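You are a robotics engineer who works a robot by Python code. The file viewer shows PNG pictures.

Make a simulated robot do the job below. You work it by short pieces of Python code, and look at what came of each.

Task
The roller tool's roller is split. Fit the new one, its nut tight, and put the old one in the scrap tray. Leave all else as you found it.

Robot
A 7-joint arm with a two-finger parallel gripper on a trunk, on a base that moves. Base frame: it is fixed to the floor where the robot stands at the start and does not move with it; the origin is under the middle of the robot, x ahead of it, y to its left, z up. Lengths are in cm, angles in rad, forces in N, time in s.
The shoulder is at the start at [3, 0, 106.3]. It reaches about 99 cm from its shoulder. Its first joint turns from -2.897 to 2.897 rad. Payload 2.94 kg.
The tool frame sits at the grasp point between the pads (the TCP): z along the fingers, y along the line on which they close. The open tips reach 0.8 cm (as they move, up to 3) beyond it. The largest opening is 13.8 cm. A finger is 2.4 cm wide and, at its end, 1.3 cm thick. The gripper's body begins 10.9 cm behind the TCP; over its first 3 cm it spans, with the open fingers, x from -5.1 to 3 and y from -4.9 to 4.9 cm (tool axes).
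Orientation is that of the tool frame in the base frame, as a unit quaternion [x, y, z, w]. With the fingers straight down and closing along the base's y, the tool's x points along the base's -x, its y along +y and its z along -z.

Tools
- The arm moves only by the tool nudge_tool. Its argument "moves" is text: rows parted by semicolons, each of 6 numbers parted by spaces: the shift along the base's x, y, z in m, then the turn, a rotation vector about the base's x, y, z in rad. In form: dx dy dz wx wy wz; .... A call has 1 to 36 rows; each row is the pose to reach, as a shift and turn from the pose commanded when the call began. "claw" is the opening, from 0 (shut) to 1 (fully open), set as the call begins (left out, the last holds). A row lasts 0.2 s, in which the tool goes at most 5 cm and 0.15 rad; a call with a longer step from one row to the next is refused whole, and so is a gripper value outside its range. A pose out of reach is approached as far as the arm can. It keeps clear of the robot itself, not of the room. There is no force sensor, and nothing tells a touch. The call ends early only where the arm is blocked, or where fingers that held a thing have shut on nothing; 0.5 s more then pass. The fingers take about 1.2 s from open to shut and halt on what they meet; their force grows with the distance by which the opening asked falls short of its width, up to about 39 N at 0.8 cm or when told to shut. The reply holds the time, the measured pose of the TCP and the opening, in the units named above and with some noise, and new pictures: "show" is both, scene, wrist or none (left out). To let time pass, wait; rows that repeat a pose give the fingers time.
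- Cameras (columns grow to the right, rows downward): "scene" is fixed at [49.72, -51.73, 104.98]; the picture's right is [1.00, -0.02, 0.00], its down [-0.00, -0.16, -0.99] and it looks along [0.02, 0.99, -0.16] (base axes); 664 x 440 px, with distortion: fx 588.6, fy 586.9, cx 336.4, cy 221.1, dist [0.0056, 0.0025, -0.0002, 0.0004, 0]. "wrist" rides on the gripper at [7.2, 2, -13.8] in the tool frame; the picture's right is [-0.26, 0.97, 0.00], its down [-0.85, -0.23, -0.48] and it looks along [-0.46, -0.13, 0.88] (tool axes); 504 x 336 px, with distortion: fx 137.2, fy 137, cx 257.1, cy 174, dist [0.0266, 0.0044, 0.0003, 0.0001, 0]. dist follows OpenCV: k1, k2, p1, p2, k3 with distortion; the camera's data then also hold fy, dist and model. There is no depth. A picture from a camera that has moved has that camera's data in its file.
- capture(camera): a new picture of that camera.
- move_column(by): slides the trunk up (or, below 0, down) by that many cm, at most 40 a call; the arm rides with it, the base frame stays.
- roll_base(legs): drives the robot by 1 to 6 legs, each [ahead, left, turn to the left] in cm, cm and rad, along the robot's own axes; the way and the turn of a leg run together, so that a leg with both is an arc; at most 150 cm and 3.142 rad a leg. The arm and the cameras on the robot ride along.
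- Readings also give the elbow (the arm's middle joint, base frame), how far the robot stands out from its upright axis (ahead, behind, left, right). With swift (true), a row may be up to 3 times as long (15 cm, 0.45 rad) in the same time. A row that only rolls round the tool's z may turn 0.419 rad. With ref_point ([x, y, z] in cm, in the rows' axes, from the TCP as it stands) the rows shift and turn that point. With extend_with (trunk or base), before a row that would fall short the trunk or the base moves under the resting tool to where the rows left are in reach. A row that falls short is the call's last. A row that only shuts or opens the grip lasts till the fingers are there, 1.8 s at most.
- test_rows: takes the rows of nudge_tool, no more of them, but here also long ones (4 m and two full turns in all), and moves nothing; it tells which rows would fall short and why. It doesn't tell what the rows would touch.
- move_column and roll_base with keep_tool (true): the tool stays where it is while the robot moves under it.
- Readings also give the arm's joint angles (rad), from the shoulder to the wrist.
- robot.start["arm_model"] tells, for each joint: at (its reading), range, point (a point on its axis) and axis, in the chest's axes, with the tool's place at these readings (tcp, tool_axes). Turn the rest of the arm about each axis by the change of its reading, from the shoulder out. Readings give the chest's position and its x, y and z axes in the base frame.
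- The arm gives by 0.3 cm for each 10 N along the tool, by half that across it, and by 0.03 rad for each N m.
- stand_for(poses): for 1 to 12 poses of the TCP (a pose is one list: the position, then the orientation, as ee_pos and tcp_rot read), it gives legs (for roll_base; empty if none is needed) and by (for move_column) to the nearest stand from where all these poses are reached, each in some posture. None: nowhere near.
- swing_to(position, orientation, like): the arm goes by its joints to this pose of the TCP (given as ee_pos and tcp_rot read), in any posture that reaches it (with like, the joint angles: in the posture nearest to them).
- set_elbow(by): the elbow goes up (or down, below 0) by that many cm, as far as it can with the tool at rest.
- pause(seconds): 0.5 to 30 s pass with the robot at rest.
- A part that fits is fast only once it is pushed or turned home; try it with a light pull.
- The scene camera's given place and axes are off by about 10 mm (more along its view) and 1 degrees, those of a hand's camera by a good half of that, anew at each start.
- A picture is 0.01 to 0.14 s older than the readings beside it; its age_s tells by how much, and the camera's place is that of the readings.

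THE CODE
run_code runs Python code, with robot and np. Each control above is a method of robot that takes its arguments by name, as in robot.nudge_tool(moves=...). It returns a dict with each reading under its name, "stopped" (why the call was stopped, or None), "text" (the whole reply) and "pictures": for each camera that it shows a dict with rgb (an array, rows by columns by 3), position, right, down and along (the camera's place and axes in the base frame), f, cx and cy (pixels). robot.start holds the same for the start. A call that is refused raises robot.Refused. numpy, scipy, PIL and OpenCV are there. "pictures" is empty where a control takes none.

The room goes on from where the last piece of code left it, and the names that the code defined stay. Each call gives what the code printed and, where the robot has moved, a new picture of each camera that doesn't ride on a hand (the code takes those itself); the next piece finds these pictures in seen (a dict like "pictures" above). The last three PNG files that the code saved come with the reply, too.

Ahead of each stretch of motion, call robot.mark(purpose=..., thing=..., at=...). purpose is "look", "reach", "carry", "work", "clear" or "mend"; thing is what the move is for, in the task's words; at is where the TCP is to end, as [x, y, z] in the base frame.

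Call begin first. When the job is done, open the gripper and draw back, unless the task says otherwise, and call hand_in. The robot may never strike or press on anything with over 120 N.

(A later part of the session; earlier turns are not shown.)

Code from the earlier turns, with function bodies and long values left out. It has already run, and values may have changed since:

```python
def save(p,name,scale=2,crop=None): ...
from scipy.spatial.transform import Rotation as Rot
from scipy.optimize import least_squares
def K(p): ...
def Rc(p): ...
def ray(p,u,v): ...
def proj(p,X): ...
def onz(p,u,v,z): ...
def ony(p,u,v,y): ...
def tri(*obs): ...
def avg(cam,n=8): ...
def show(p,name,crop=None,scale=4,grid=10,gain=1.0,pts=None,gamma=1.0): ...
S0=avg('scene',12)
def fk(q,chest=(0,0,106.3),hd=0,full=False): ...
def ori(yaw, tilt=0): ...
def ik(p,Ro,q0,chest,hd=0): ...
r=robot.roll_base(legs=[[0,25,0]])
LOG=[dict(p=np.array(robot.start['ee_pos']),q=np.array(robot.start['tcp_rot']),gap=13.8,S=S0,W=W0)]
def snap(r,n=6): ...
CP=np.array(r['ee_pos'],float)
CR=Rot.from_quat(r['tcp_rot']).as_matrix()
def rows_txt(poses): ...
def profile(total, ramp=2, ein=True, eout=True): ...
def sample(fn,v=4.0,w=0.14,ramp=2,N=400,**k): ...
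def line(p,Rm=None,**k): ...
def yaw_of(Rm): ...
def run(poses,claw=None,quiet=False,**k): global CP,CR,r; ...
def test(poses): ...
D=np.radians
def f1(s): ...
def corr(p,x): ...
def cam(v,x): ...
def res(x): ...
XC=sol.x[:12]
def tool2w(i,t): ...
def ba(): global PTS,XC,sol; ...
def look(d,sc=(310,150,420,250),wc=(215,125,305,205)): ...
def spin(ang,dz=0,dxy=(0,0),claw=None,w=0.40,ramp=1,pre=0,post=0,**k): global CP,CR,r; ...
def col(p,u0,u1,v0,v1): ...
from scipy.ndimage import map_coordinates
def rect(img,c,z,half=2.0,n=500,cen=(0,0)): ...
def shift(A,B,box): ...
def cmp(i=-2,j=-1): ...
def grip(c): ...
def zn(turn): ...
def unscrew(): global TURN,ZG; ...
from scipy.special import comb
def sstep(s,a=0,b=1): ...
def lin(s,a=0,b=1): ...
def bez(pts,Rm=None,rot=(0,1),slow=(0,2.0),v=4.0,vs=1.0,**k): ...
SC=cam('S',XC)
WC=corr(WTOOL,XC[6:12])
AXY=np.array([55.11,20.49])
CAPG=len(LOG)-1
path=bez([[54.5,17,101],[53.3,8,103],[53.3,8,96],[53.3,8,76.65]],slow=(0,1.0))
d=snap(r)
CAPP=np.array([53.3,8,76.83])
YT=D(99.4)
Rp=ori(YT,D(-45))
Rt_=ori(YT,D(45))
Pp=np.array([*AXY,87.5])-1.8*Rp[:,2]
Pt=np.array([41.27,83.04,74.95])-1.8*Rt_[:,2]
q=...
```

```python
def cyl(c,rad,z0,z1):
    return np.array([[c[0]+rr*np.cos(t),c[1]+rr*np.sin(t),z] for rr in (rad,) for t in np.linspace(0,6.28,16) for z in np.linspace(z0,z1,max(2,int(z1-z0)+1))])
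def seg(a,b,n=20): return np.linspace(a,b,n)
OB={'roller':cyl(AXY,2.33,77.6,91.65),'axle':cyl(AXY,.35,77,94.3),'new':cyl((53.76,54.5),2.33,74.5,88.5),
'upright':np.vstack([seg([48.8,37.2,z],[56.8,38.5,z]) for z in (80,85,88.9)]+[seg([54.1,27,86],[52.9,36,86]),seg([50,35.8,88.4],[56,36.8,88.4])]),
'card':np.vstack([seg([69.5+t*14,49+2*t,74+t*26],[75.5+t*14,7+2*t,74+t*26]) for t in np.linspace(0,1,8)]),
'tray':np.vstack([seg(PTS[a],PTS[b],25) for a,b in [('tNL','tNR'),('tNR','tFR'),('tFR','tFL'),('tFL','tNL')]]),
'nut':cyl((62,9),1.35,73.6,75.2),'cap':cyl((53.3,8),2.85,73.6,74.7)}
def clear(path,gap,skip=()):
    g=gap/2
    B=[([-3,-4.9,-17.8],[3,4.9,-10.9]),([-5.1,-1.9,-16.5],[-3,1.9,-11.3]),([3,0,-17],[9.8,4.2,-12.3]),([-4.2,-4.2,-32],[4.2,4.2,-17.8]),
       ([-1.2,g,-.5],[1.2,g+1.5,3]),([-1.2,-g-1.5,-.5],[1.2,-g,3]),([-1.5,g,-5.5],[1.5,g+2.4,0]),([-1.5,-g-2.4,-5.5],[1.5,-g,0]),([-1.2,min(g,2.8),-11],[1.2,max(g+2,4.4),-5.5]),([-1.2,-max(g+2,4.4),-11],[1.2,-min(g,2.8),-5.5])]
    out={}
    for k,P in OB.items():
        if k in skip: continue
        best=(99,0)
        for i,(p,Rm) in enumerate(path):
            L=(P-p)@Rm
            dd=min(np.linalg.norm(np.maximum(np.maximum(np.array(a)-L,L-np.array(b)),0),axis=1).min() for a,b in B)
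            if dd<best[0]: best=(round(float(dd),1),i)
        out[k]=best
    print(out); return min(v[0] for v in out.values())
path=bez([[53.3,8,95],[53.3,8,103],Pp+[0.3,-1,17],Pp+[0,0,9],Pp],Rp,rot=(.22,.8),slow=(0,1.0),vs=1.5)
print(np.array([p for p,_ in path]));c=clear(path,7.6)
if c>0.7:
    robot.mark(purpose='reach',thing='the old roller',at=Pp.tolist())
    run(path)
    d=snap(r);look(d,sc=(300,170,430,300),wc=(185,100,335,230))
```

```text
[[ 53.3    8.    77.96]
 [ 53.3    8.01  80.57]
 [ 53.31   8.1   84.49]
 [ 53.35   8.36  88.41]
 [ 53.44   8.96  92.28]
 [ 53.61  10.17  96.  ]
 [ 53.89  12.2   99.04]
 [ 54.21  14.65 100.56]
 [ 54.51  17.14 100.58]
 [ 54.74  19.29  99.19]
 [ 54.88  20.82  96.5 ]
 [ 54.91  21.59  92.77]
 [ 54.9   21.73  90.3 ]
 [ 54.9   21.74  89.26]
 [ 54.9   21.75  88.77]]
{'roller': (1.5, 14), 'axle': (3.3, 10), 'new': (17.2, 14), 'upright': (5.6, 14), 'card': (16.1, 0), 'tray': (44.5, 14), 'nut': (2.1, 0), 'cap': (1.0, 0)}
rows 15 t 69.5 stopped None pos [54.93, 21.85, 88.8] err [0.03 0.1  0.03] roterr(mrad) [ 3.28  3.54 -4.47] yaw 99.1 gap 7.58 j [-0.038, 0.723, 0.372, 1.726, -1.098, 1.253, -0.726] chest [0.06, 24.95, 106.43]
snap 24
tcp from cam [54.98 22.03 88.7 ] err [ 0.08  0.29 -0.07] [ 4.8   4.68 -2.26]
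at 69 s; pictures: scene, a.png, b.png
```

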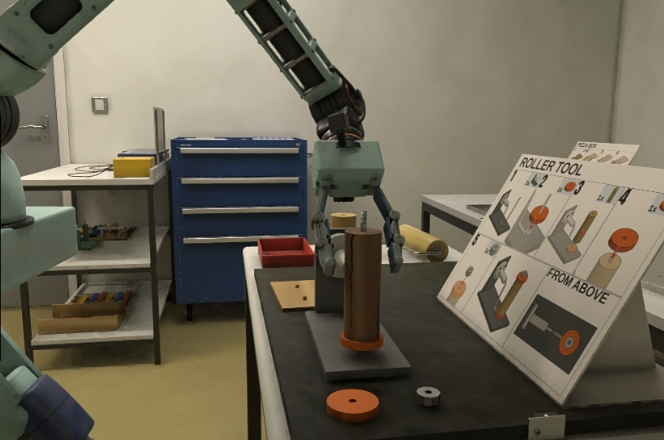

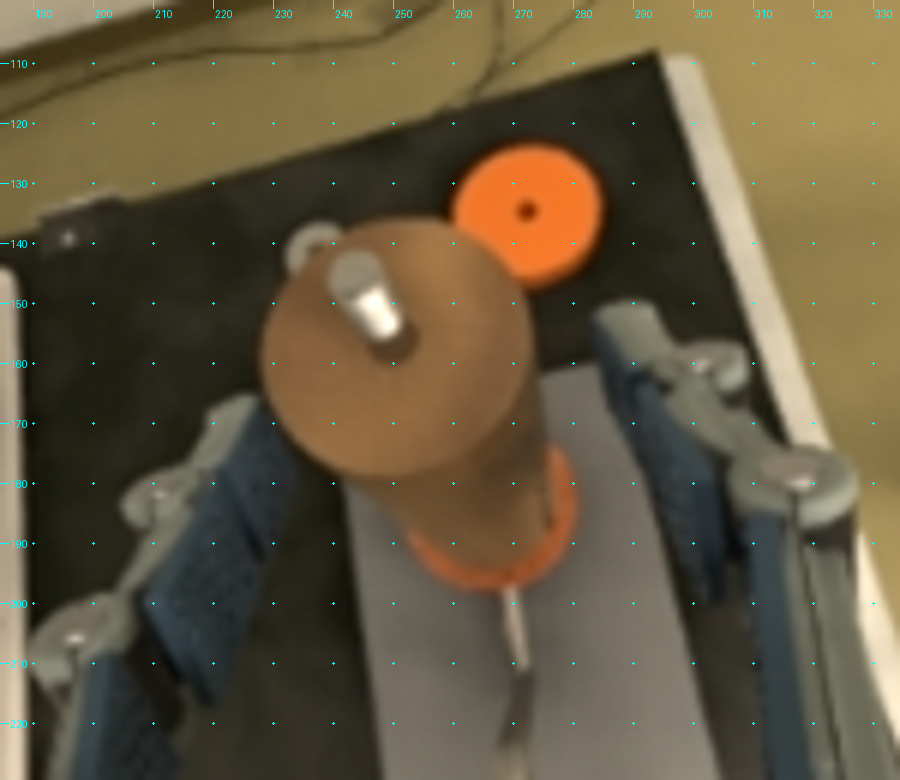

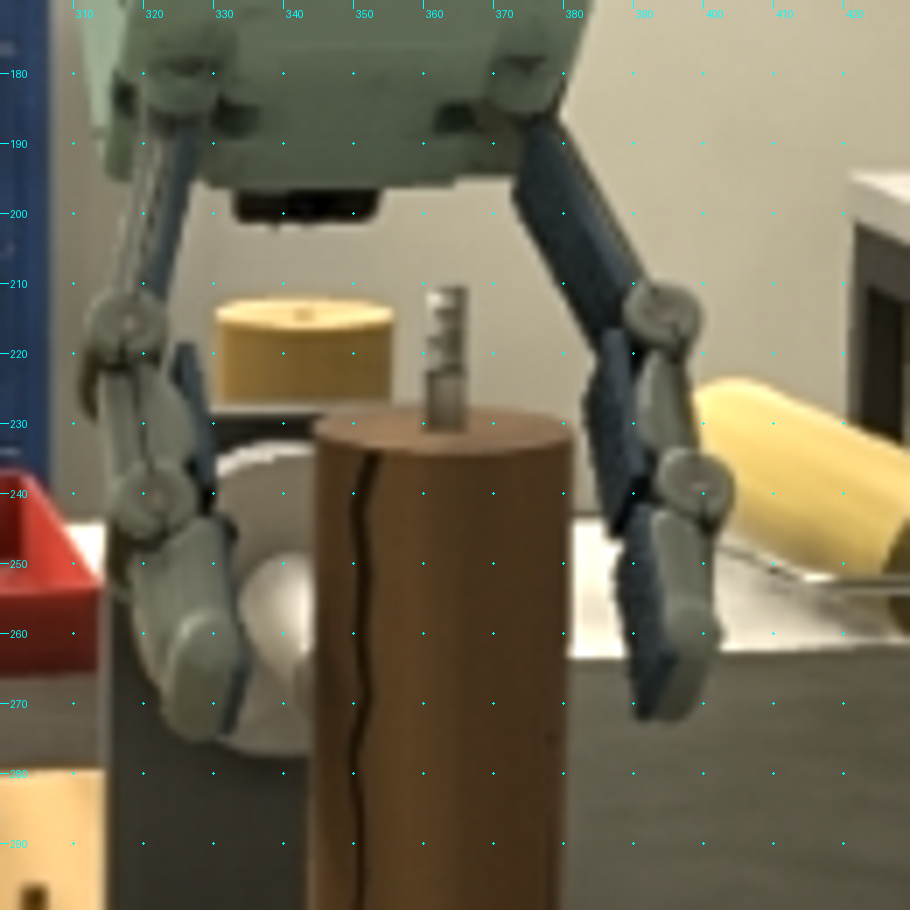

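```python
grip(0.0)
robot.mark(purpose='carry',thing='the old roller',at=Pt.tolist())
run(line(CP+[0,0,18.3],v=1.8))
d=snap(r);look(d,sc=(260,90,460,390),wc=(185,100,335,230))
print('stand',shift(S0,d['S'],(318,355,418,385)))
```

```text
rows 1 t 70.7 stopped None pos [54.93, 21.86, 88.79] err [0.03 0.11 0.02] roterr(mrad) [ 3.28  3.54 -4.47] yaw 99.1 gap 4.75 j [-0.038, 0.723, 0.372, 1.726, -1.1, 1.251, -0.724] chest [0.06, 24.95, 106.43]
rows 13 t 73.6 stopped None pos [55.0, 21.87, 106.97] err [ 0.1   0.12 -0.1 ] roterr(mrad) [ 3.28  3.54 -4.47] yaw 99.1 gap 4.75 j [-0.007, 0.454, 0.415, 1.569, -0.935, 1.478, -1.077] chest [0.06, 24.95, 106.43]
snap 25
tcp from cam [ 54.93  21.85 106.97] err [ 0.03  0.11 -0.11] [ 5.89  5.52 -3.55]
stand [0. 0.]
at 74 s; pictures: scene, a.png, b.png
```

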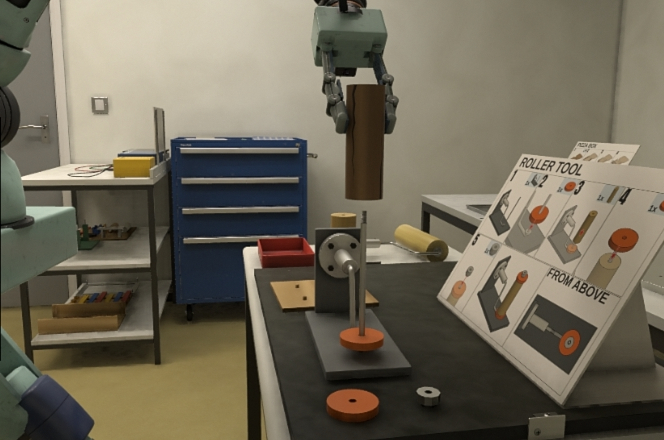

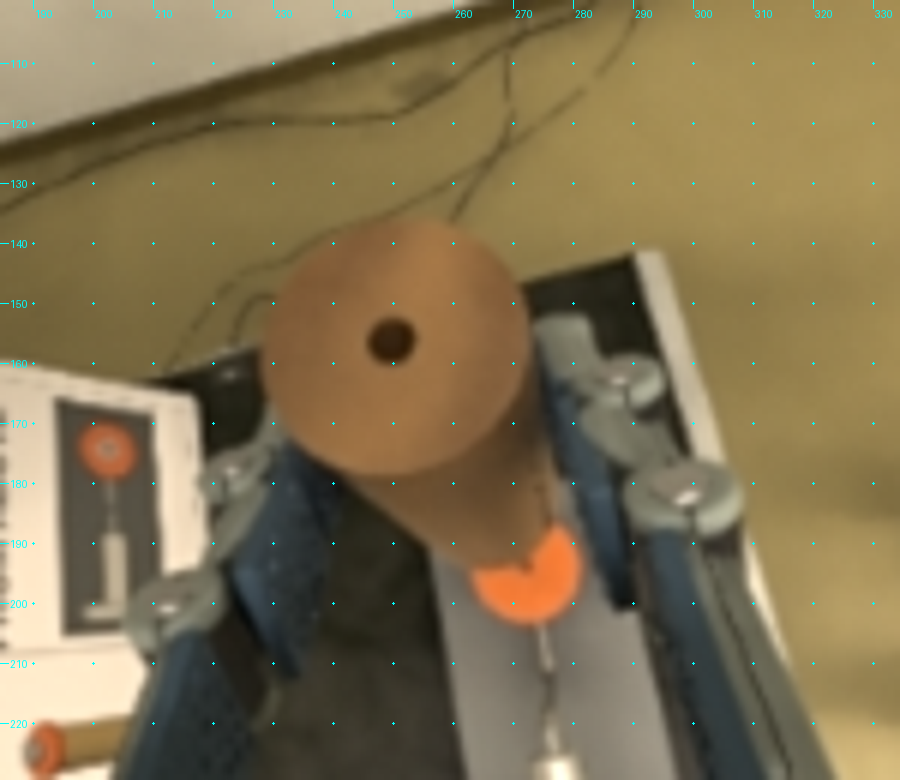

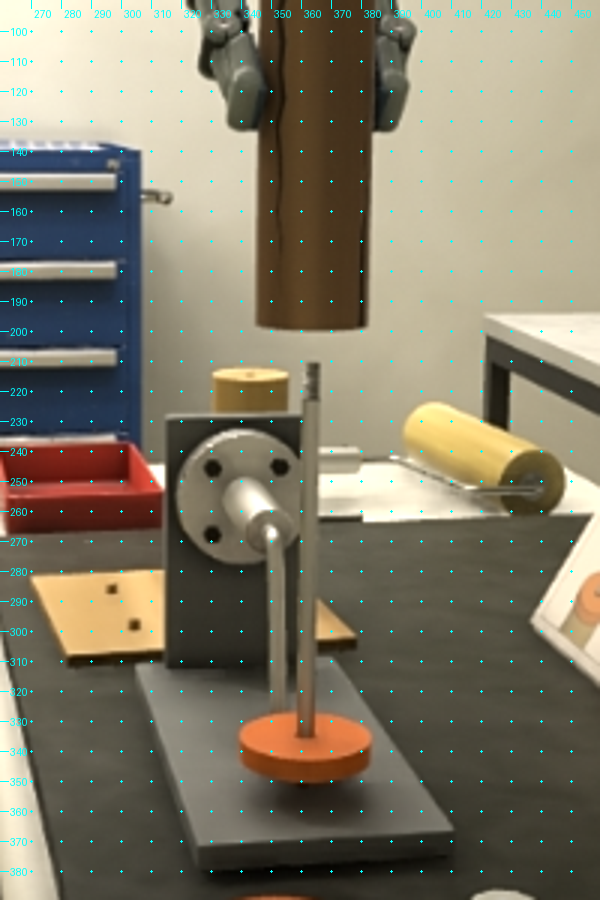

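```python
path=bez([[51,40,110],[42,76,106],Pt+[0,0,22],Pt+[0,0,4]],Rt_,rot=(0.03,.8),slow=(0,0),v=4.5)
print(np.array([p for p,_ in path]));c=clear(path,4.7,skip=('roller',));test(path)
if c>2:
    run(path)
    d=snap(r);look(d,sc=(235,170,345,290),wc=(150,90,370,260))
```

```text
[[ 54.6   23.14 107.28]
 [ 53.98  25.95 107.58]
 [ 53.03  30.17 107.85]
 [ 52.07  34.39 107.93]
 [ 51.09  38.61 107.86]
 [ 50.11  42.83 107.64]
 [ 49.13  47.03 107.28]
 [ 48.16  51.23 106.77]
 [ 47.19  55.4  106.1 ]
 [ 46.24  59.53 105.22]
 [ 45.3   63.61 104.11]
 [ 44.4   67.6  102.68]
 [ 43.55  71.43 100.84]
 [ 42.81  74.85  98.54]
 [ 42.25  77.54  95.87]
 [ 41.86  79.52  92.8 ]
 [ 41.6   80.95  88.83]
 [ 41.5   81.62  84.55]
 [ 41.48  81.77  81.67]
 [ 41.48  81.78  80.22]]
{'axle': (10.3, 0), 'new': (9.2, 19), 'upright': (15.8, 4), 'card': (27.3, 0), 'tray': (2.4, 19), 'nut': (31.7, 0), 'cap': (31.5, 0)}
every row is in reach
rows 20 t 78.1 stopped None pos [41.51, 81.57, 80.32] err [ 0.03 -0.21  0.1 ] roterr(mrad) [-3.74  2.12  3.98] yaw 99.6 gap 4.75 j [-0.185, 1.192, 0.89, 1.496, -0.216, 0.337, -1.061] chest [0.06, 24.95, 106.43]
snap 26
tcp from cam [41.66 81.5  80.11] err [ 0.18 -0.28 -0.12] [-4.25  0.7   2.04]
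at 78 s; pictures: scene, a.png, b.png
```

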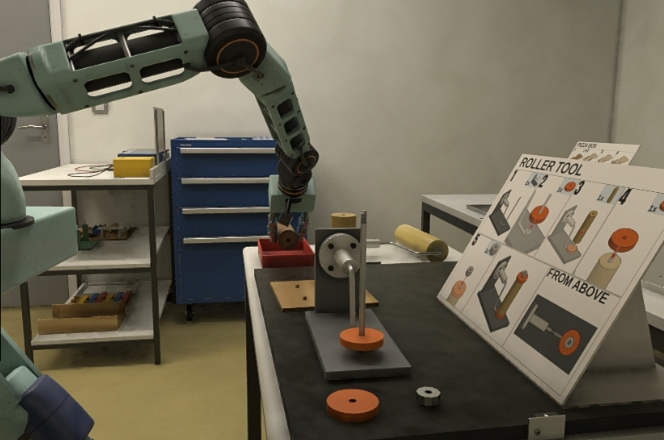

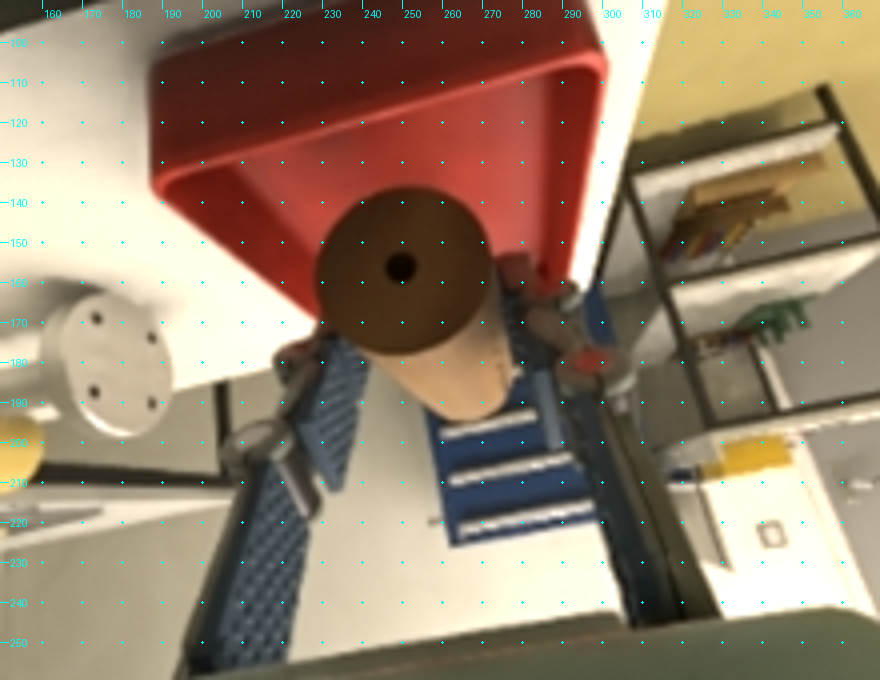

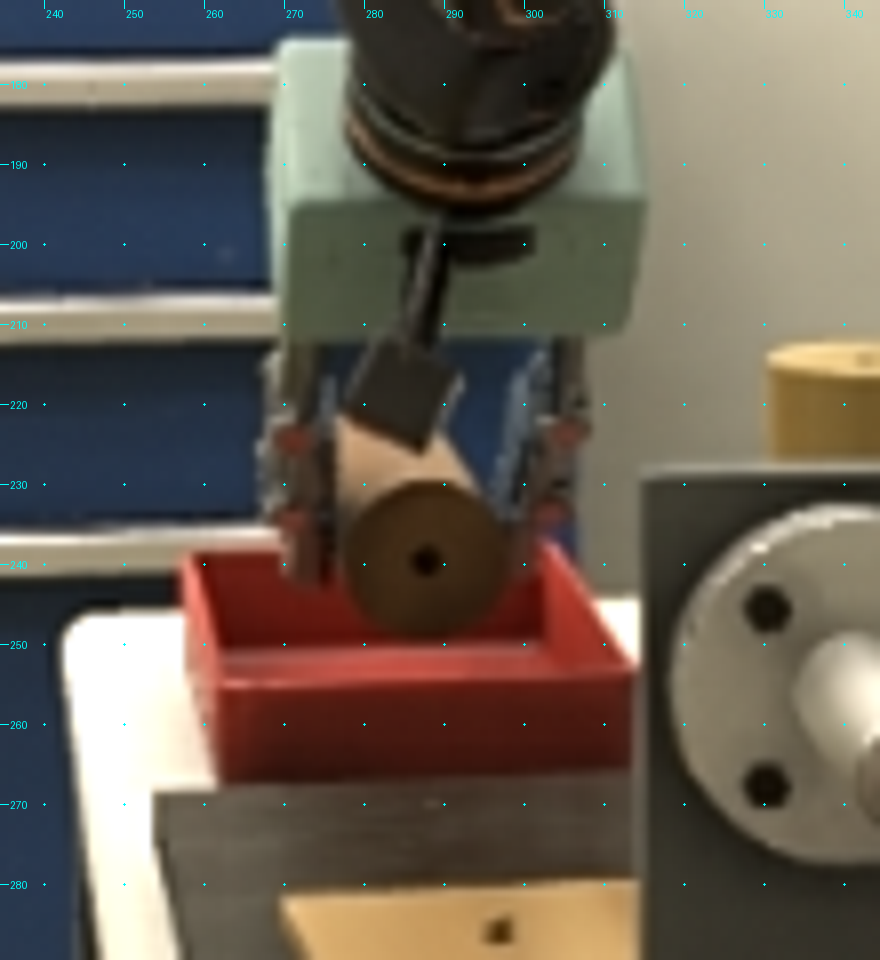

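```python
c26=cam(26,XC)
print('NL',tri((SC,262,255),(c26,301.5,101.5)),'NR',tri((SC,313.7,253.3),(c26,186.5,135.5)))
e,_=tri((SC,287.7,239.6),(c26,249.6,156.1));print('roller end',e,_,'expected',CP+1.8*CR[:,2]-4.13*np.array([np.cos(YT),np.sin(YT),0]))
a=tri((SC,313.7,253.3),(c26,186.5,135.5))[0]
for z in (72,72.3,72.6,72.9): print(z,proj(c26,[a[0],a[1],z]))
print(onz(SC,257.3,238.3,a[2]),onz(SC,303.3,236.7,a[2]))
f=onz(SC,280,237.6,a[2]);print('floor',ony(SC,280,250.3,f[1]-.3))
```

```text
NL (array([36.62, 75.46, 75.9 ]), [0.11, 0.11]) NR (array([48.01, 77.53, 75.82]), [0.11, 0.11])
roller end [42.14 77.92 79.  ] [0.03, 0.03] expected [41.94 78.97 78.95]
72 [[184.36 105.86]]
72.3 [[184.48 108.1 ]]
72.6 [[184.59 110.36]]
72.9 [[184.71 112.65]]
[33.35 95.44 75.82] [45.11 97.67 75.82]
floor [39.1  96.11 72.51]
at 78 s; pictures: none, as the robot has not moved
```

```python
run(bez([CP+[-.2,1,-1.5],CP+[-.2,1,-4.35]],slow=(0,1.0),v=2,vs=.8,ramp=1))
d=snap(r);look(d,sc=(235,170,345,290),wc=(150,90,370,260))
```

```text
rows 5 t 79.3 stopped None pos [41.24, 82.79, 76.12] err [-0.04  0.01  0.25] roterr(mrad) [ 0.89  0.2  -1.57] yaw 99.3 gap 4.75 j [-0.223, 1.286, 0.869, 1.442, -0.237, 0.3, -1.087] chest [0.04, 24.93, 106.44]
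snap 27
tcp from cam [41.36 82.77 76.13] err [ 0.09 -0.01  0.26] [2.85 1.26 2.26]
at 79 s; pictures: scene, a.png, b.png
```

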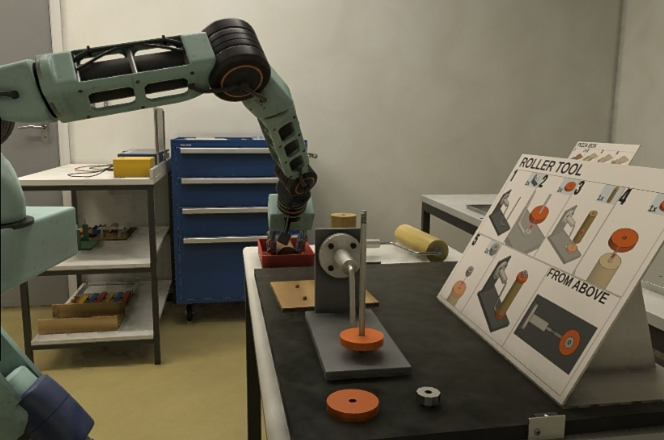

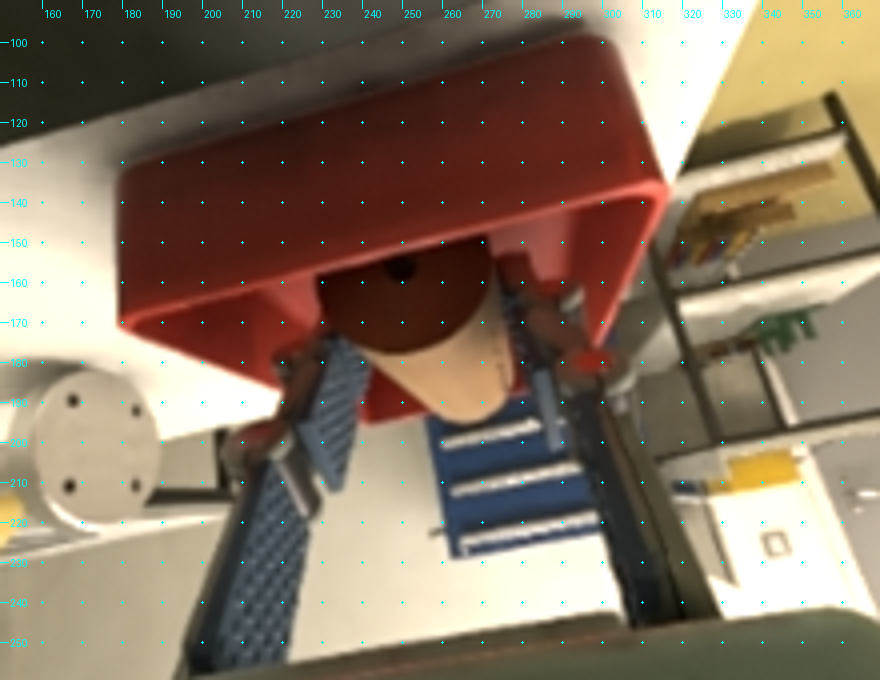

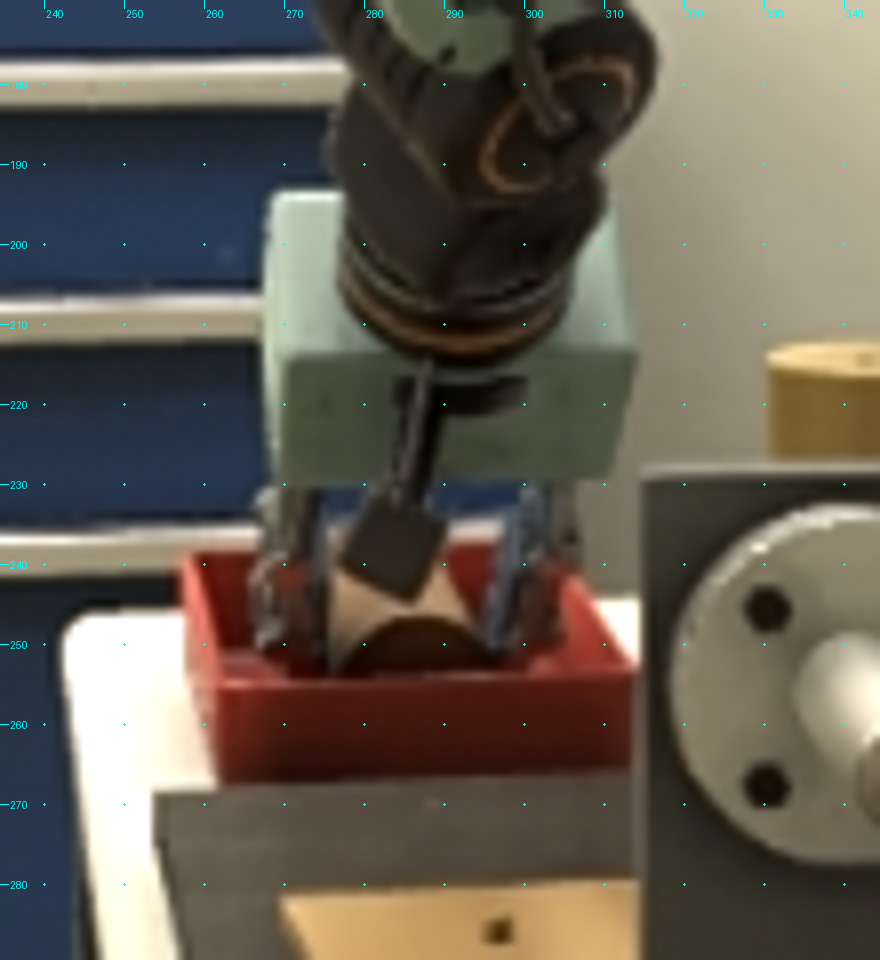

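```python
robot.mark(purpose='clear',thing='the old roller',at=(CP+[0,-2,6]).tolist())
grip(0.45)
Rn=ori(D(4),D(30)); Gn=np.array([53.76,54.5,85.3]); Pn=Gn-1.8*Rn[:,2]; Ppre=Pn-8*Rn[:,2]
p0=CP.copy(); PB=np.array([p0,p0+[0,-1,12],[42,72,99],[45,56,101],Ppre])
def fn(s):
    t=lin(s,.13,1.0)
    return sum(comb(4,i)*s**i*(1-s)**(4-i)*PB[i] for i in range(5)), ori(YT+t*(D(4)-YT),D(45-15*sstep(t,0,.5)))
path=sample(fn)
print(np.array([p for p,_ in path]));c=clear(path,6.2,skip=('roller',));test(path)
q=np.array(r['joint angles'])
for p_,R_ in path[::3]+[path[-1]]:
    q,e=ik(p_,R_,q,(0,25,106.3));print(q,e)
```

```text
rows 1 t 80.0 stopped None pos [41.27, 82.77, 75.95] err [-0.01 -0.01  0.08] roterr(mrad) [ 0.89  0.2  -1.57] yaw 99.3 gap 6.19 j [-0.223, 1.292, 0.869, 1.442, -0.239, 0.297, -1.091] chest [0.06, 24.95, 106.43]
[[41.28 82.64 77.18]
 [41.31 82.11 79.75]
 [41.41 80.86 83.27]
 [41.57 79.26 86.25]
 [41.8  77.36 88.85]
 [42.09 75.22 91.14]
 [42.46 72.82 93.14]
 [42.93 70.16 94.86]
 [43.5  67.27 96.24]
 [44.18 64.33 97.16]
 [44.96 61.52 97.58]
 [45.82 58.94 97.46]
 [46.76 56.75 96.8 ]
 [47.78 55.1  95.58]
 [48.5  54.38 94.45]
 [48.87 54.16 93.79]]
{'axle': (28.3, 15), 'new': (3.5, 15), 'upright': (12.1, 15), 'card': (24.1, 15), 'tray': (0.4, 0), 'nut': (43.9, 15), 'cap': (42.0, 15)}
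every row is in reach
[-0.21  1.26  0.87  1.46 -0.23  0.3  -1.08] 0.0
[-0.19  0.92  0.8   1.69 -0.1   0.21 -0.86] 0.0
[-0.43  0.52  0.46  1.83 -0.02  0.29 -0.37] 0.0
[-0.62  0.3   0.17  1.94 -0.15  0.38  0.13] 0.0
[-0.82  0.25 -0.11  2.02 -0.4   0.41  0.7 ] 0.0
[-0.97  0.35 -0.3   1.99 -0.5   0.43  1.07] 0.0
[-0.97  0.35 -0.3   1.99 -0.5   0.43  1.07] 0.0
at 80 s; pictures: scene
```

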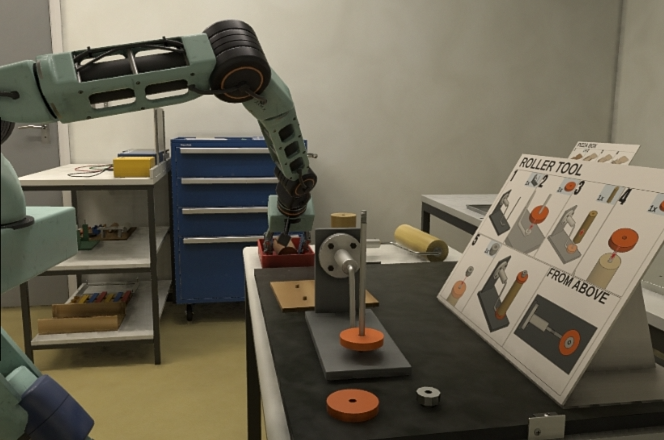

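```python
robot.mark(purpose='reach',thing='the new roller',at=Pn.tolist())
run(path)
d=snap(r);look(d,sc=(245,130,385,290),wc=(185,100,335,230))
show(d['W'],'c.png',scale=2.5,grid=20)
```

```text
rows 16 t 83.7 stopped None pos [48.86, 54.1, 93.86] err [-0.01 -0.06  0.07] roterr(mrad) [ 1.88 -4.63  1.04] yaw 4.1 gap 6.19 j [-1.061, 0.361, -0.4, 1.998, -0.431, 0.412, 1.004] chest [0.06, 24.94, 106.43]
snap 28
tcp from cam [48.8  53.95 93.93] err [-0.07 -0.21  0.15] [ 0.91 -3.36  0.63]
at 84 s; pictures: scene, a.png, b.png, c.png
```

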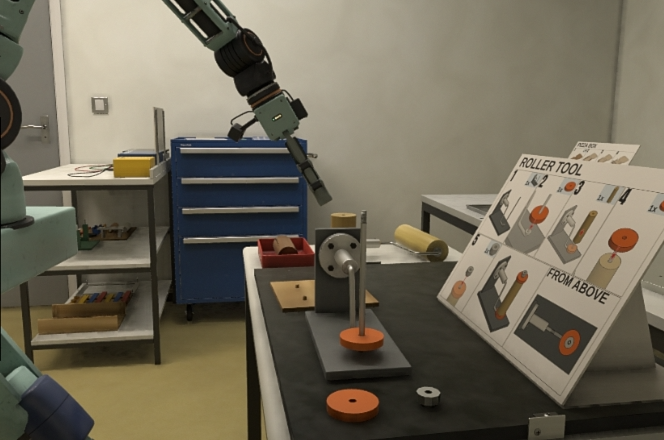

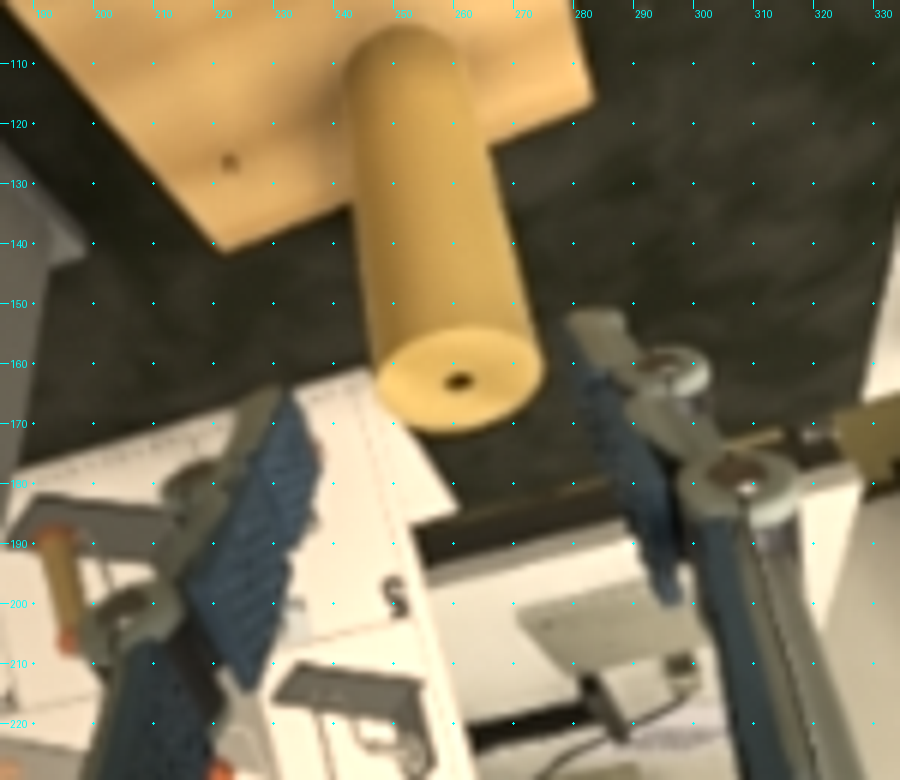

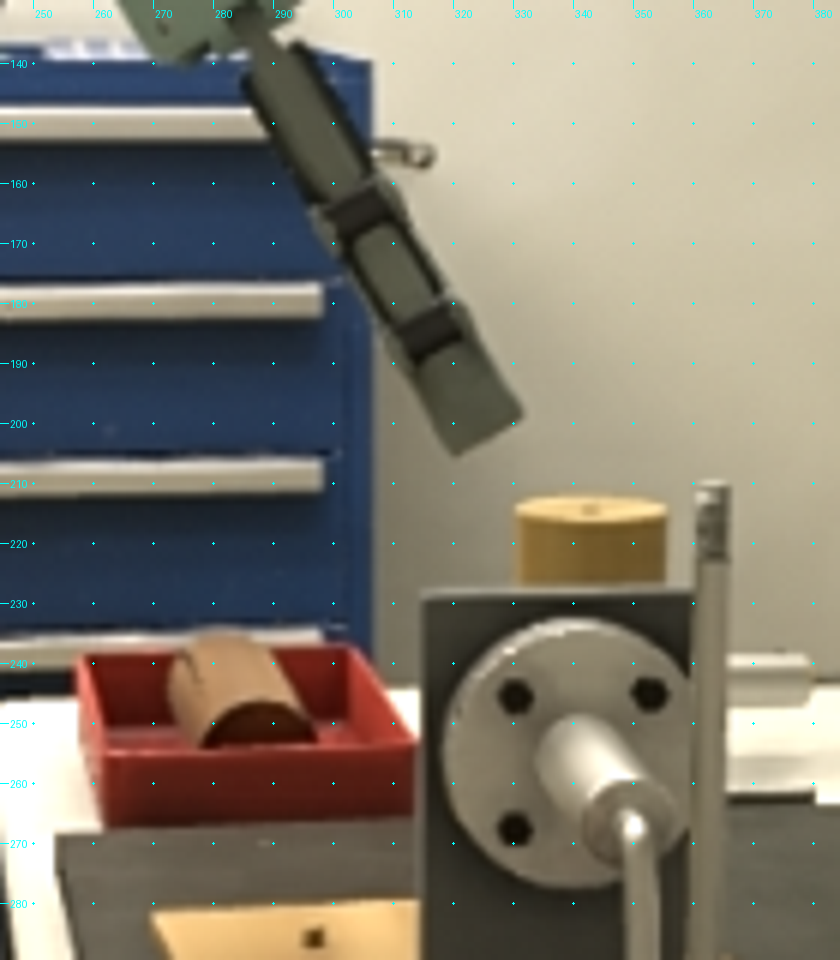

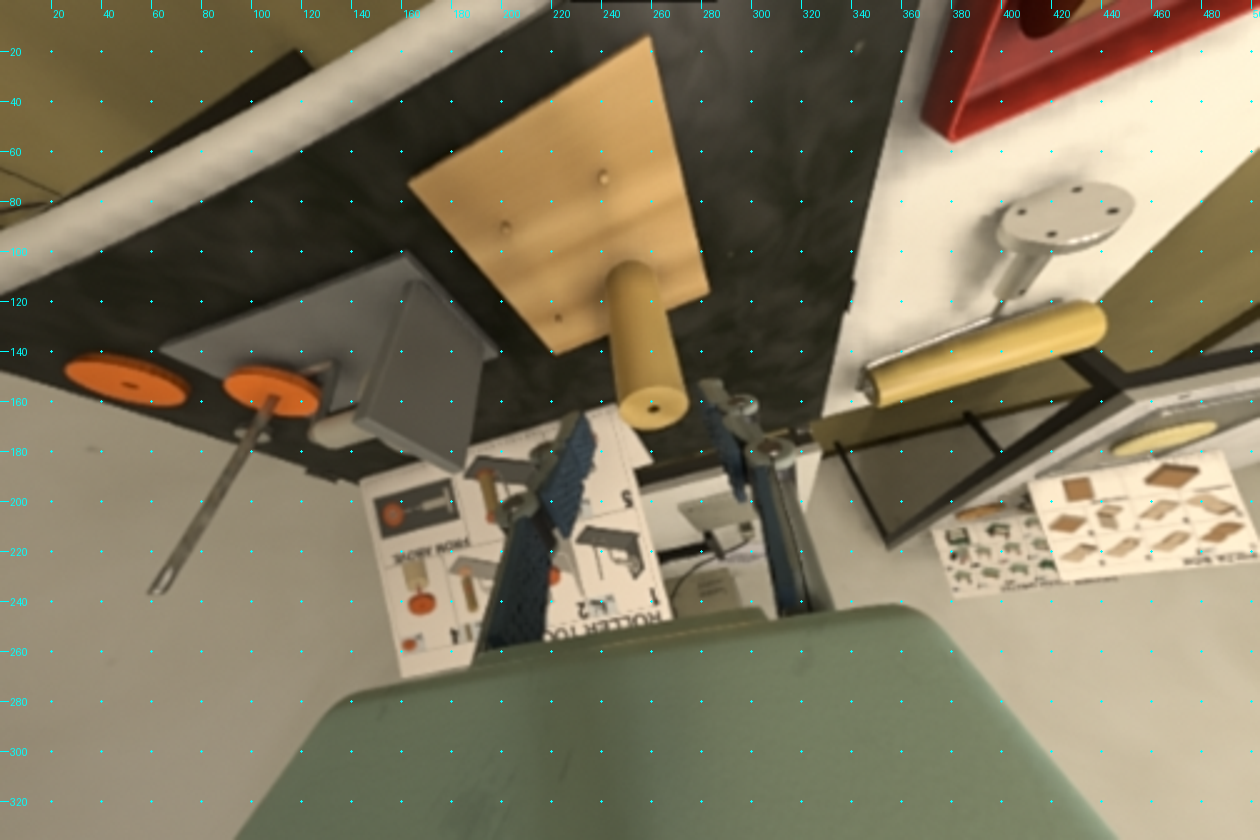

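```python
print('check y=0:',onz(WC,257.0,168.9,1.87),onz(WC,256.9,167.3,2.16),onz(WC,249.7,156.2,-1.1),onz(WC,256.7,137,18.6))
def wcam(p,Rm):
    q=dict(WC);q['position']=np.array(p)+Rm@WC['position']
    for k in('right','down','along'): q[k]=Rm@WC[k]
    return q
Rm=Rot.from_quat(d['q']).as_matrix()
for c in (cam(28,XC),wcam(d['p'],Rm),wcam(CP,CR)): print(tri((SC,342.8,214.4),(c,261,163)))
# silhouette edges of a cylinder with known radius
def edge(img,uv,nrm,half=3.0):
    t=np.linspace(-half,half,61);P=uv[None]+t[:,None]*nrm[None]
    v=np.stack([map_coordinates(img[...,k],[P[:,1],P[:,0]],order=1) for k in range(3)],1)
    from scipy.ndimage import gaussian_filter1d
    g=np.linalg.norm(gaussian_filter1d(v,4,axis=0,order=1),axis=1);i=g.argmax()
    w=np.clip(g-0.5*g[i],0,None)*(abs(t-t[i])<1.6);return uv+nrm*(w@t)/w.sum(),g[i]
def cyl_plane(c,img,A,B,rad,n=14,half=3.0):
    # unit normals of the planes through the camera and both silhouette edges
    A=np.array(A,float);B=np.array(B,float);ax=(B-A)/np.linalg.norm(B-A);o=c['position']-A;o-=ax*(o@ax);L=np.linalg.norm(o);e1=o/L;e2=np.cross(ax,e1)
    out=[];pts=[]
    for sg in(-1,1):
        off=rad*(e1*rad/L+sg*e2*np.sqrt(1-rad**2/L**2));uv=proj(c,np.linspace(A,B,n)+off);tg=uv[-1]-uv[0];nr=np.array([tg[1],-tg[0]])/np.linalg.norm(tg)
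        pts.append(np.array([edge(img,u,nr,half)[0] for u in uv]))
    return pts
def fit_cyl_y(c,img,A,B,rad,dirn=(0,1,0),half=3.0,n=14):
    A=np.array(A,float);B=np.array(B,float);dirn=np.array(dirn,float);x=np.array([0,0,rad])
    for it in range(3):
        pts=np.vstack(cyl_plane(c,img,A+x[0]*dirn,B+x[1]*dirn,x[2],n=n,half=half));rs=np.array([ray(c,*u)[1] for u in pts])
        def f(x):
            a=A+x[0]*dirn;b=B+x[1]*dirn;nn=np.cross(rs,b-a);nn/=np.linalg.norm(nn,axis=1)[:,None]
            return abs(nn@(a-c['position']))-x[2]
        s=least_squares(f,x,loss='soft_l1',f_scale=.03);x=s.x
    return A+x[0]*dirn,B+x[1]*dirn,round(x[2],3),round(s.fun.std(),3),pts
for c in (cam(28,XC),wcam(d['p'],Rm),wcam(CP,CR)):
    o=fit_cyl_y(c,d['W']['rgb'],[53.76,54.9,75.5],[53.76,54.9,87.5],2.33);print(o[:4])
show(d['W'],'a.png',(220,95,300,180),scale=10,pts=o[4])
```

```text
check y=0: [0.06 0.02 1.87] [0.16 0.04 2.16] [ 3.09  0.05 -1.1 ] [ 0.27  0.04 18.6 ]
(array([53.8 , 54.61, 88.5 ]), [0.02, 0.02])
(array([53.8 , 54.77, 88.47]), [0.02, 0.02])
(array([53.78, 54.82, 88.43]), [0.06, 0.06])
(array([53.76, 54.65, 75.5 ]), array([53.76, 54.61, 87.5 ]), np.float64(2.39), np.float64(0.086))
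(array([53.76, 54.82, 75.5 ]), array([53.76, 54.78, 87.5 ]), np.float64(2.379), np.float64(0.085))
(array([53.76, 54.83, 75.5 ]), array([53.76, 54.82, 87.5 ]), np.float64(2.384), np.float64(0.106))
at 84 s; pictures: a.png
```

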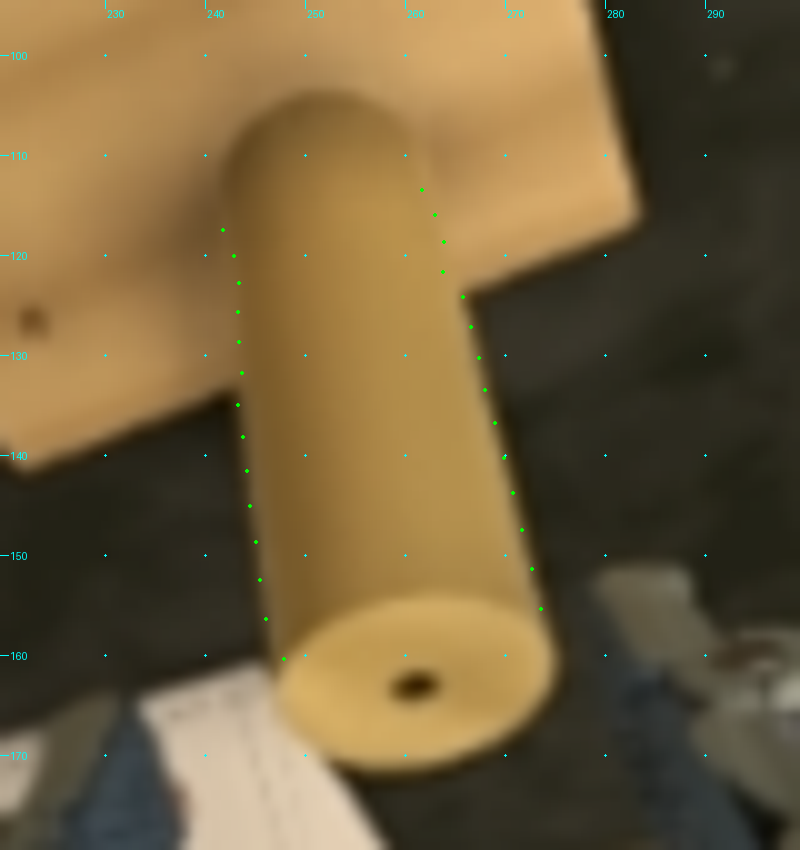

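```python
Gn=np.array([53.79,54.76,85.4]); Pn=Gn-1.8*Rn[:,2]
run(line(Pn,v=2.2))
d=snap(r);look(d,sc=(280,150,400,270),wc=(185,100,335,230))
Rm=Rot.from_quat(d['q']).as_matrix()
for c in (cam(len(LOG)-1,XC),wcam(d['p'],Rm),wcam(CP,CR)):
    o=fit_cyl_y(c,d['W']['rgb'],[53.79,54.76,78],[53.79,54.76,87],2.33);print(o[:4])
```

```text
rows 6 t 85.4 stopped None pos [52.94, 54.61, 86.75] err [ 0.05 -0.09 -0.21] roterr(mrad) [ 1.36 -4.65  2.97] yaw 4.2 gap 6.19 j [-0.969, 0.569, -0.368, 1.918, -0.396, 0.267, 0.984] chest [0.05, 24.94, 106.43]
snap 29
tcp from cam [52.83 54.66 86.95] err [-0.06 -0.04 -0.01] [ 1.77 -3.89  3.46]
(array([53.79, 54.86, 78.  ]), array([53.79, 54.72, 87.  ]), np.float64(2.395), np.float64(0.081))
(array([53.79, 54.78, 78.  ]), array([53.79, 54.7 , 87.  ]), np.float64(2.38), np.float64(0.095))
(array([53.79, 54.89, 78.  ]), array([53.79, 54.76, 87.  ]), np.float64(2.387), np.float64(0.08))
at 85 s; pictures: scene, a.png, b.png
```

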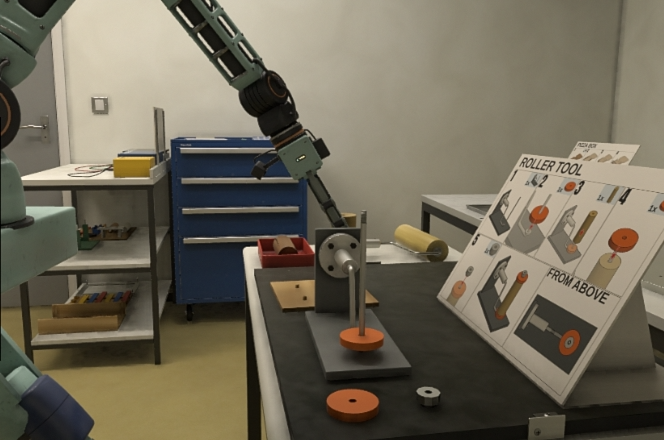

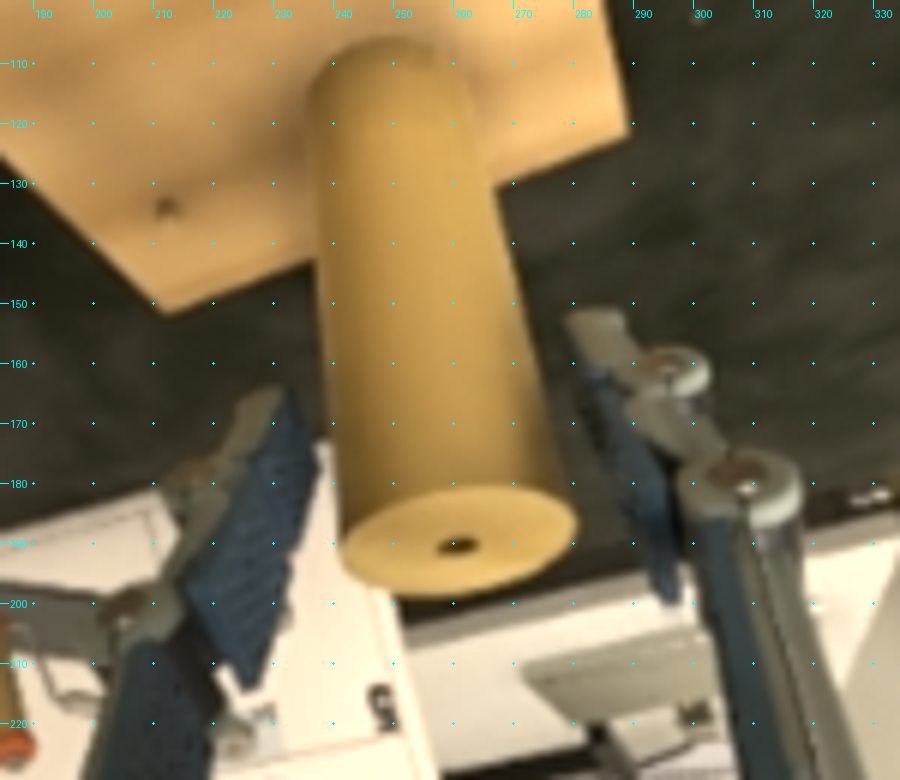

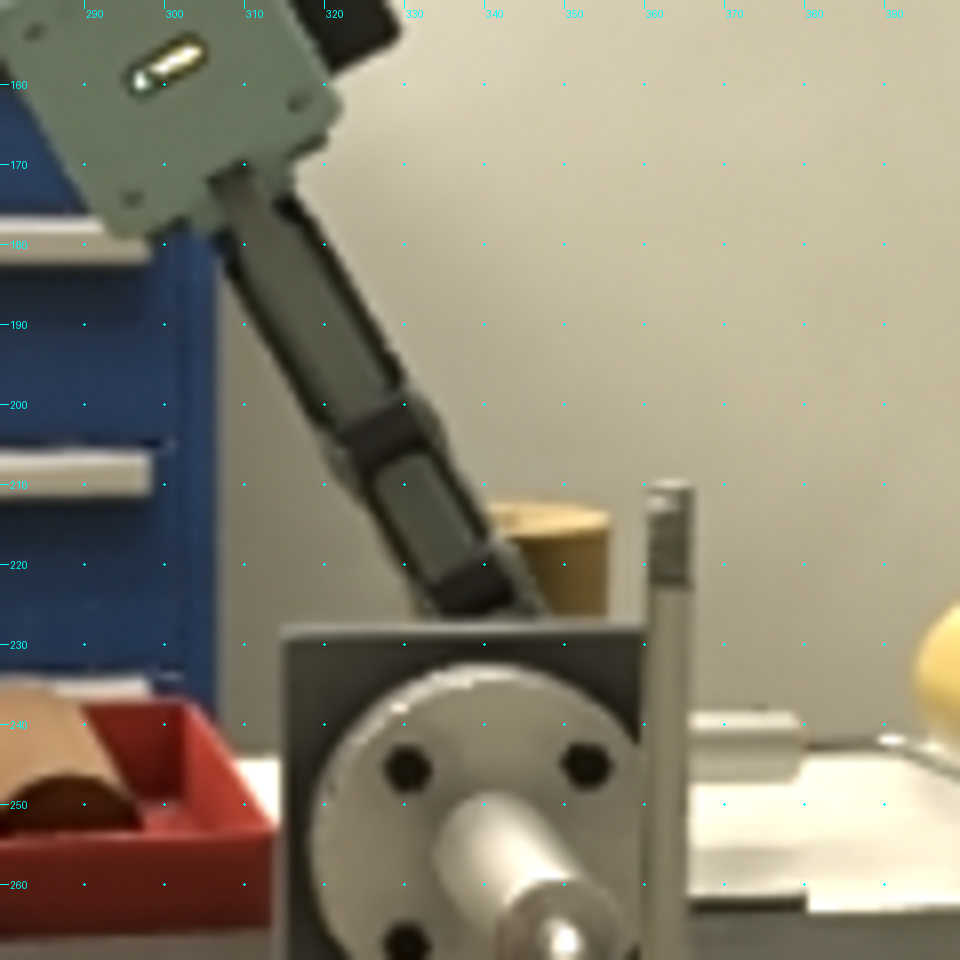

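```python
grip(0.0)
d=snap(r);NEWG=len(LOG)-1
Gh=np.array([*AXY,106.15]);Ph=Gh-1.8*Rn[:,2]
robot.mark(purpose='carry',thing='the new roller',at=(Ph-[0,0,17.6]).tolist())
path=bez([CP+[0,0,12],CP+[0,0,22],CP+[0,-4,28],Ph+[0,3,5],Ph],slow=(1.0,0),vs=1.8)
print(np.array([p+1.8*Rn[:,2]-[0,0,10.95] for p,_ in path]))
if 4.3<r['finger_gap']<5.0:
    run(path)
    d=snap(r,10);look(d,sc=(300,70,430,240),wc=(195,50,315,210))
```

```text
rows 1 t 86.5 stopped None pos [52.95, 54.66, 86.78] err [ 0.06 -0.04 -0.18] roterr(mrad) [ 1.36 -4.65  2.97] yaw 4.2 gap 4.69 j [-0.969, 0.571, -0.368, 1.918, -0.396, 0.267, 0.986] chest [0.06, 24.95, 106.43]
snap 30
[[53.79 54.76 75.05]
 [53.79 54.76 76.34]
 [53.79 54.73 79.48]
 [53.79 54.55 83.47]
 [53.81 54.01 87.43]
 [53.85 52.76 91.21]
 [53.93 50.47 94.47]
 [54.05 47.24 96.79]
 [54.2  43.51 98.19]
 [54.36 39.58 98.9 ]
 [54.53 35.6  99.12]
 [54.69 31.61 98.93]
 [54.86 27.66 98.36]
 [55.01 23.81 97.31]
 [55.09 21.42 96.14]
 [55.11 20.49 95.2 ]]
rows 16 t 90.2 stopped None pos [54.28, 20.49, 107.72] err [0.07 0.06 0.01] roterr(mrad) [-3.46 -2.88 -2.42] yaw 3.9 gap 4.69 j [-0.387, 0.037, -0.539, 1.953, 0.204, 0.651, -0.347] chest [0.06, 24.95, 106.43]
snap 31
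tcp from cam [ 54.24  20.41 107.75] err [ 0.03 -0.02  0.04] [-3.89 -2.66 -2.54]
at 90 s; pictures: scene, a.png, b.png
```

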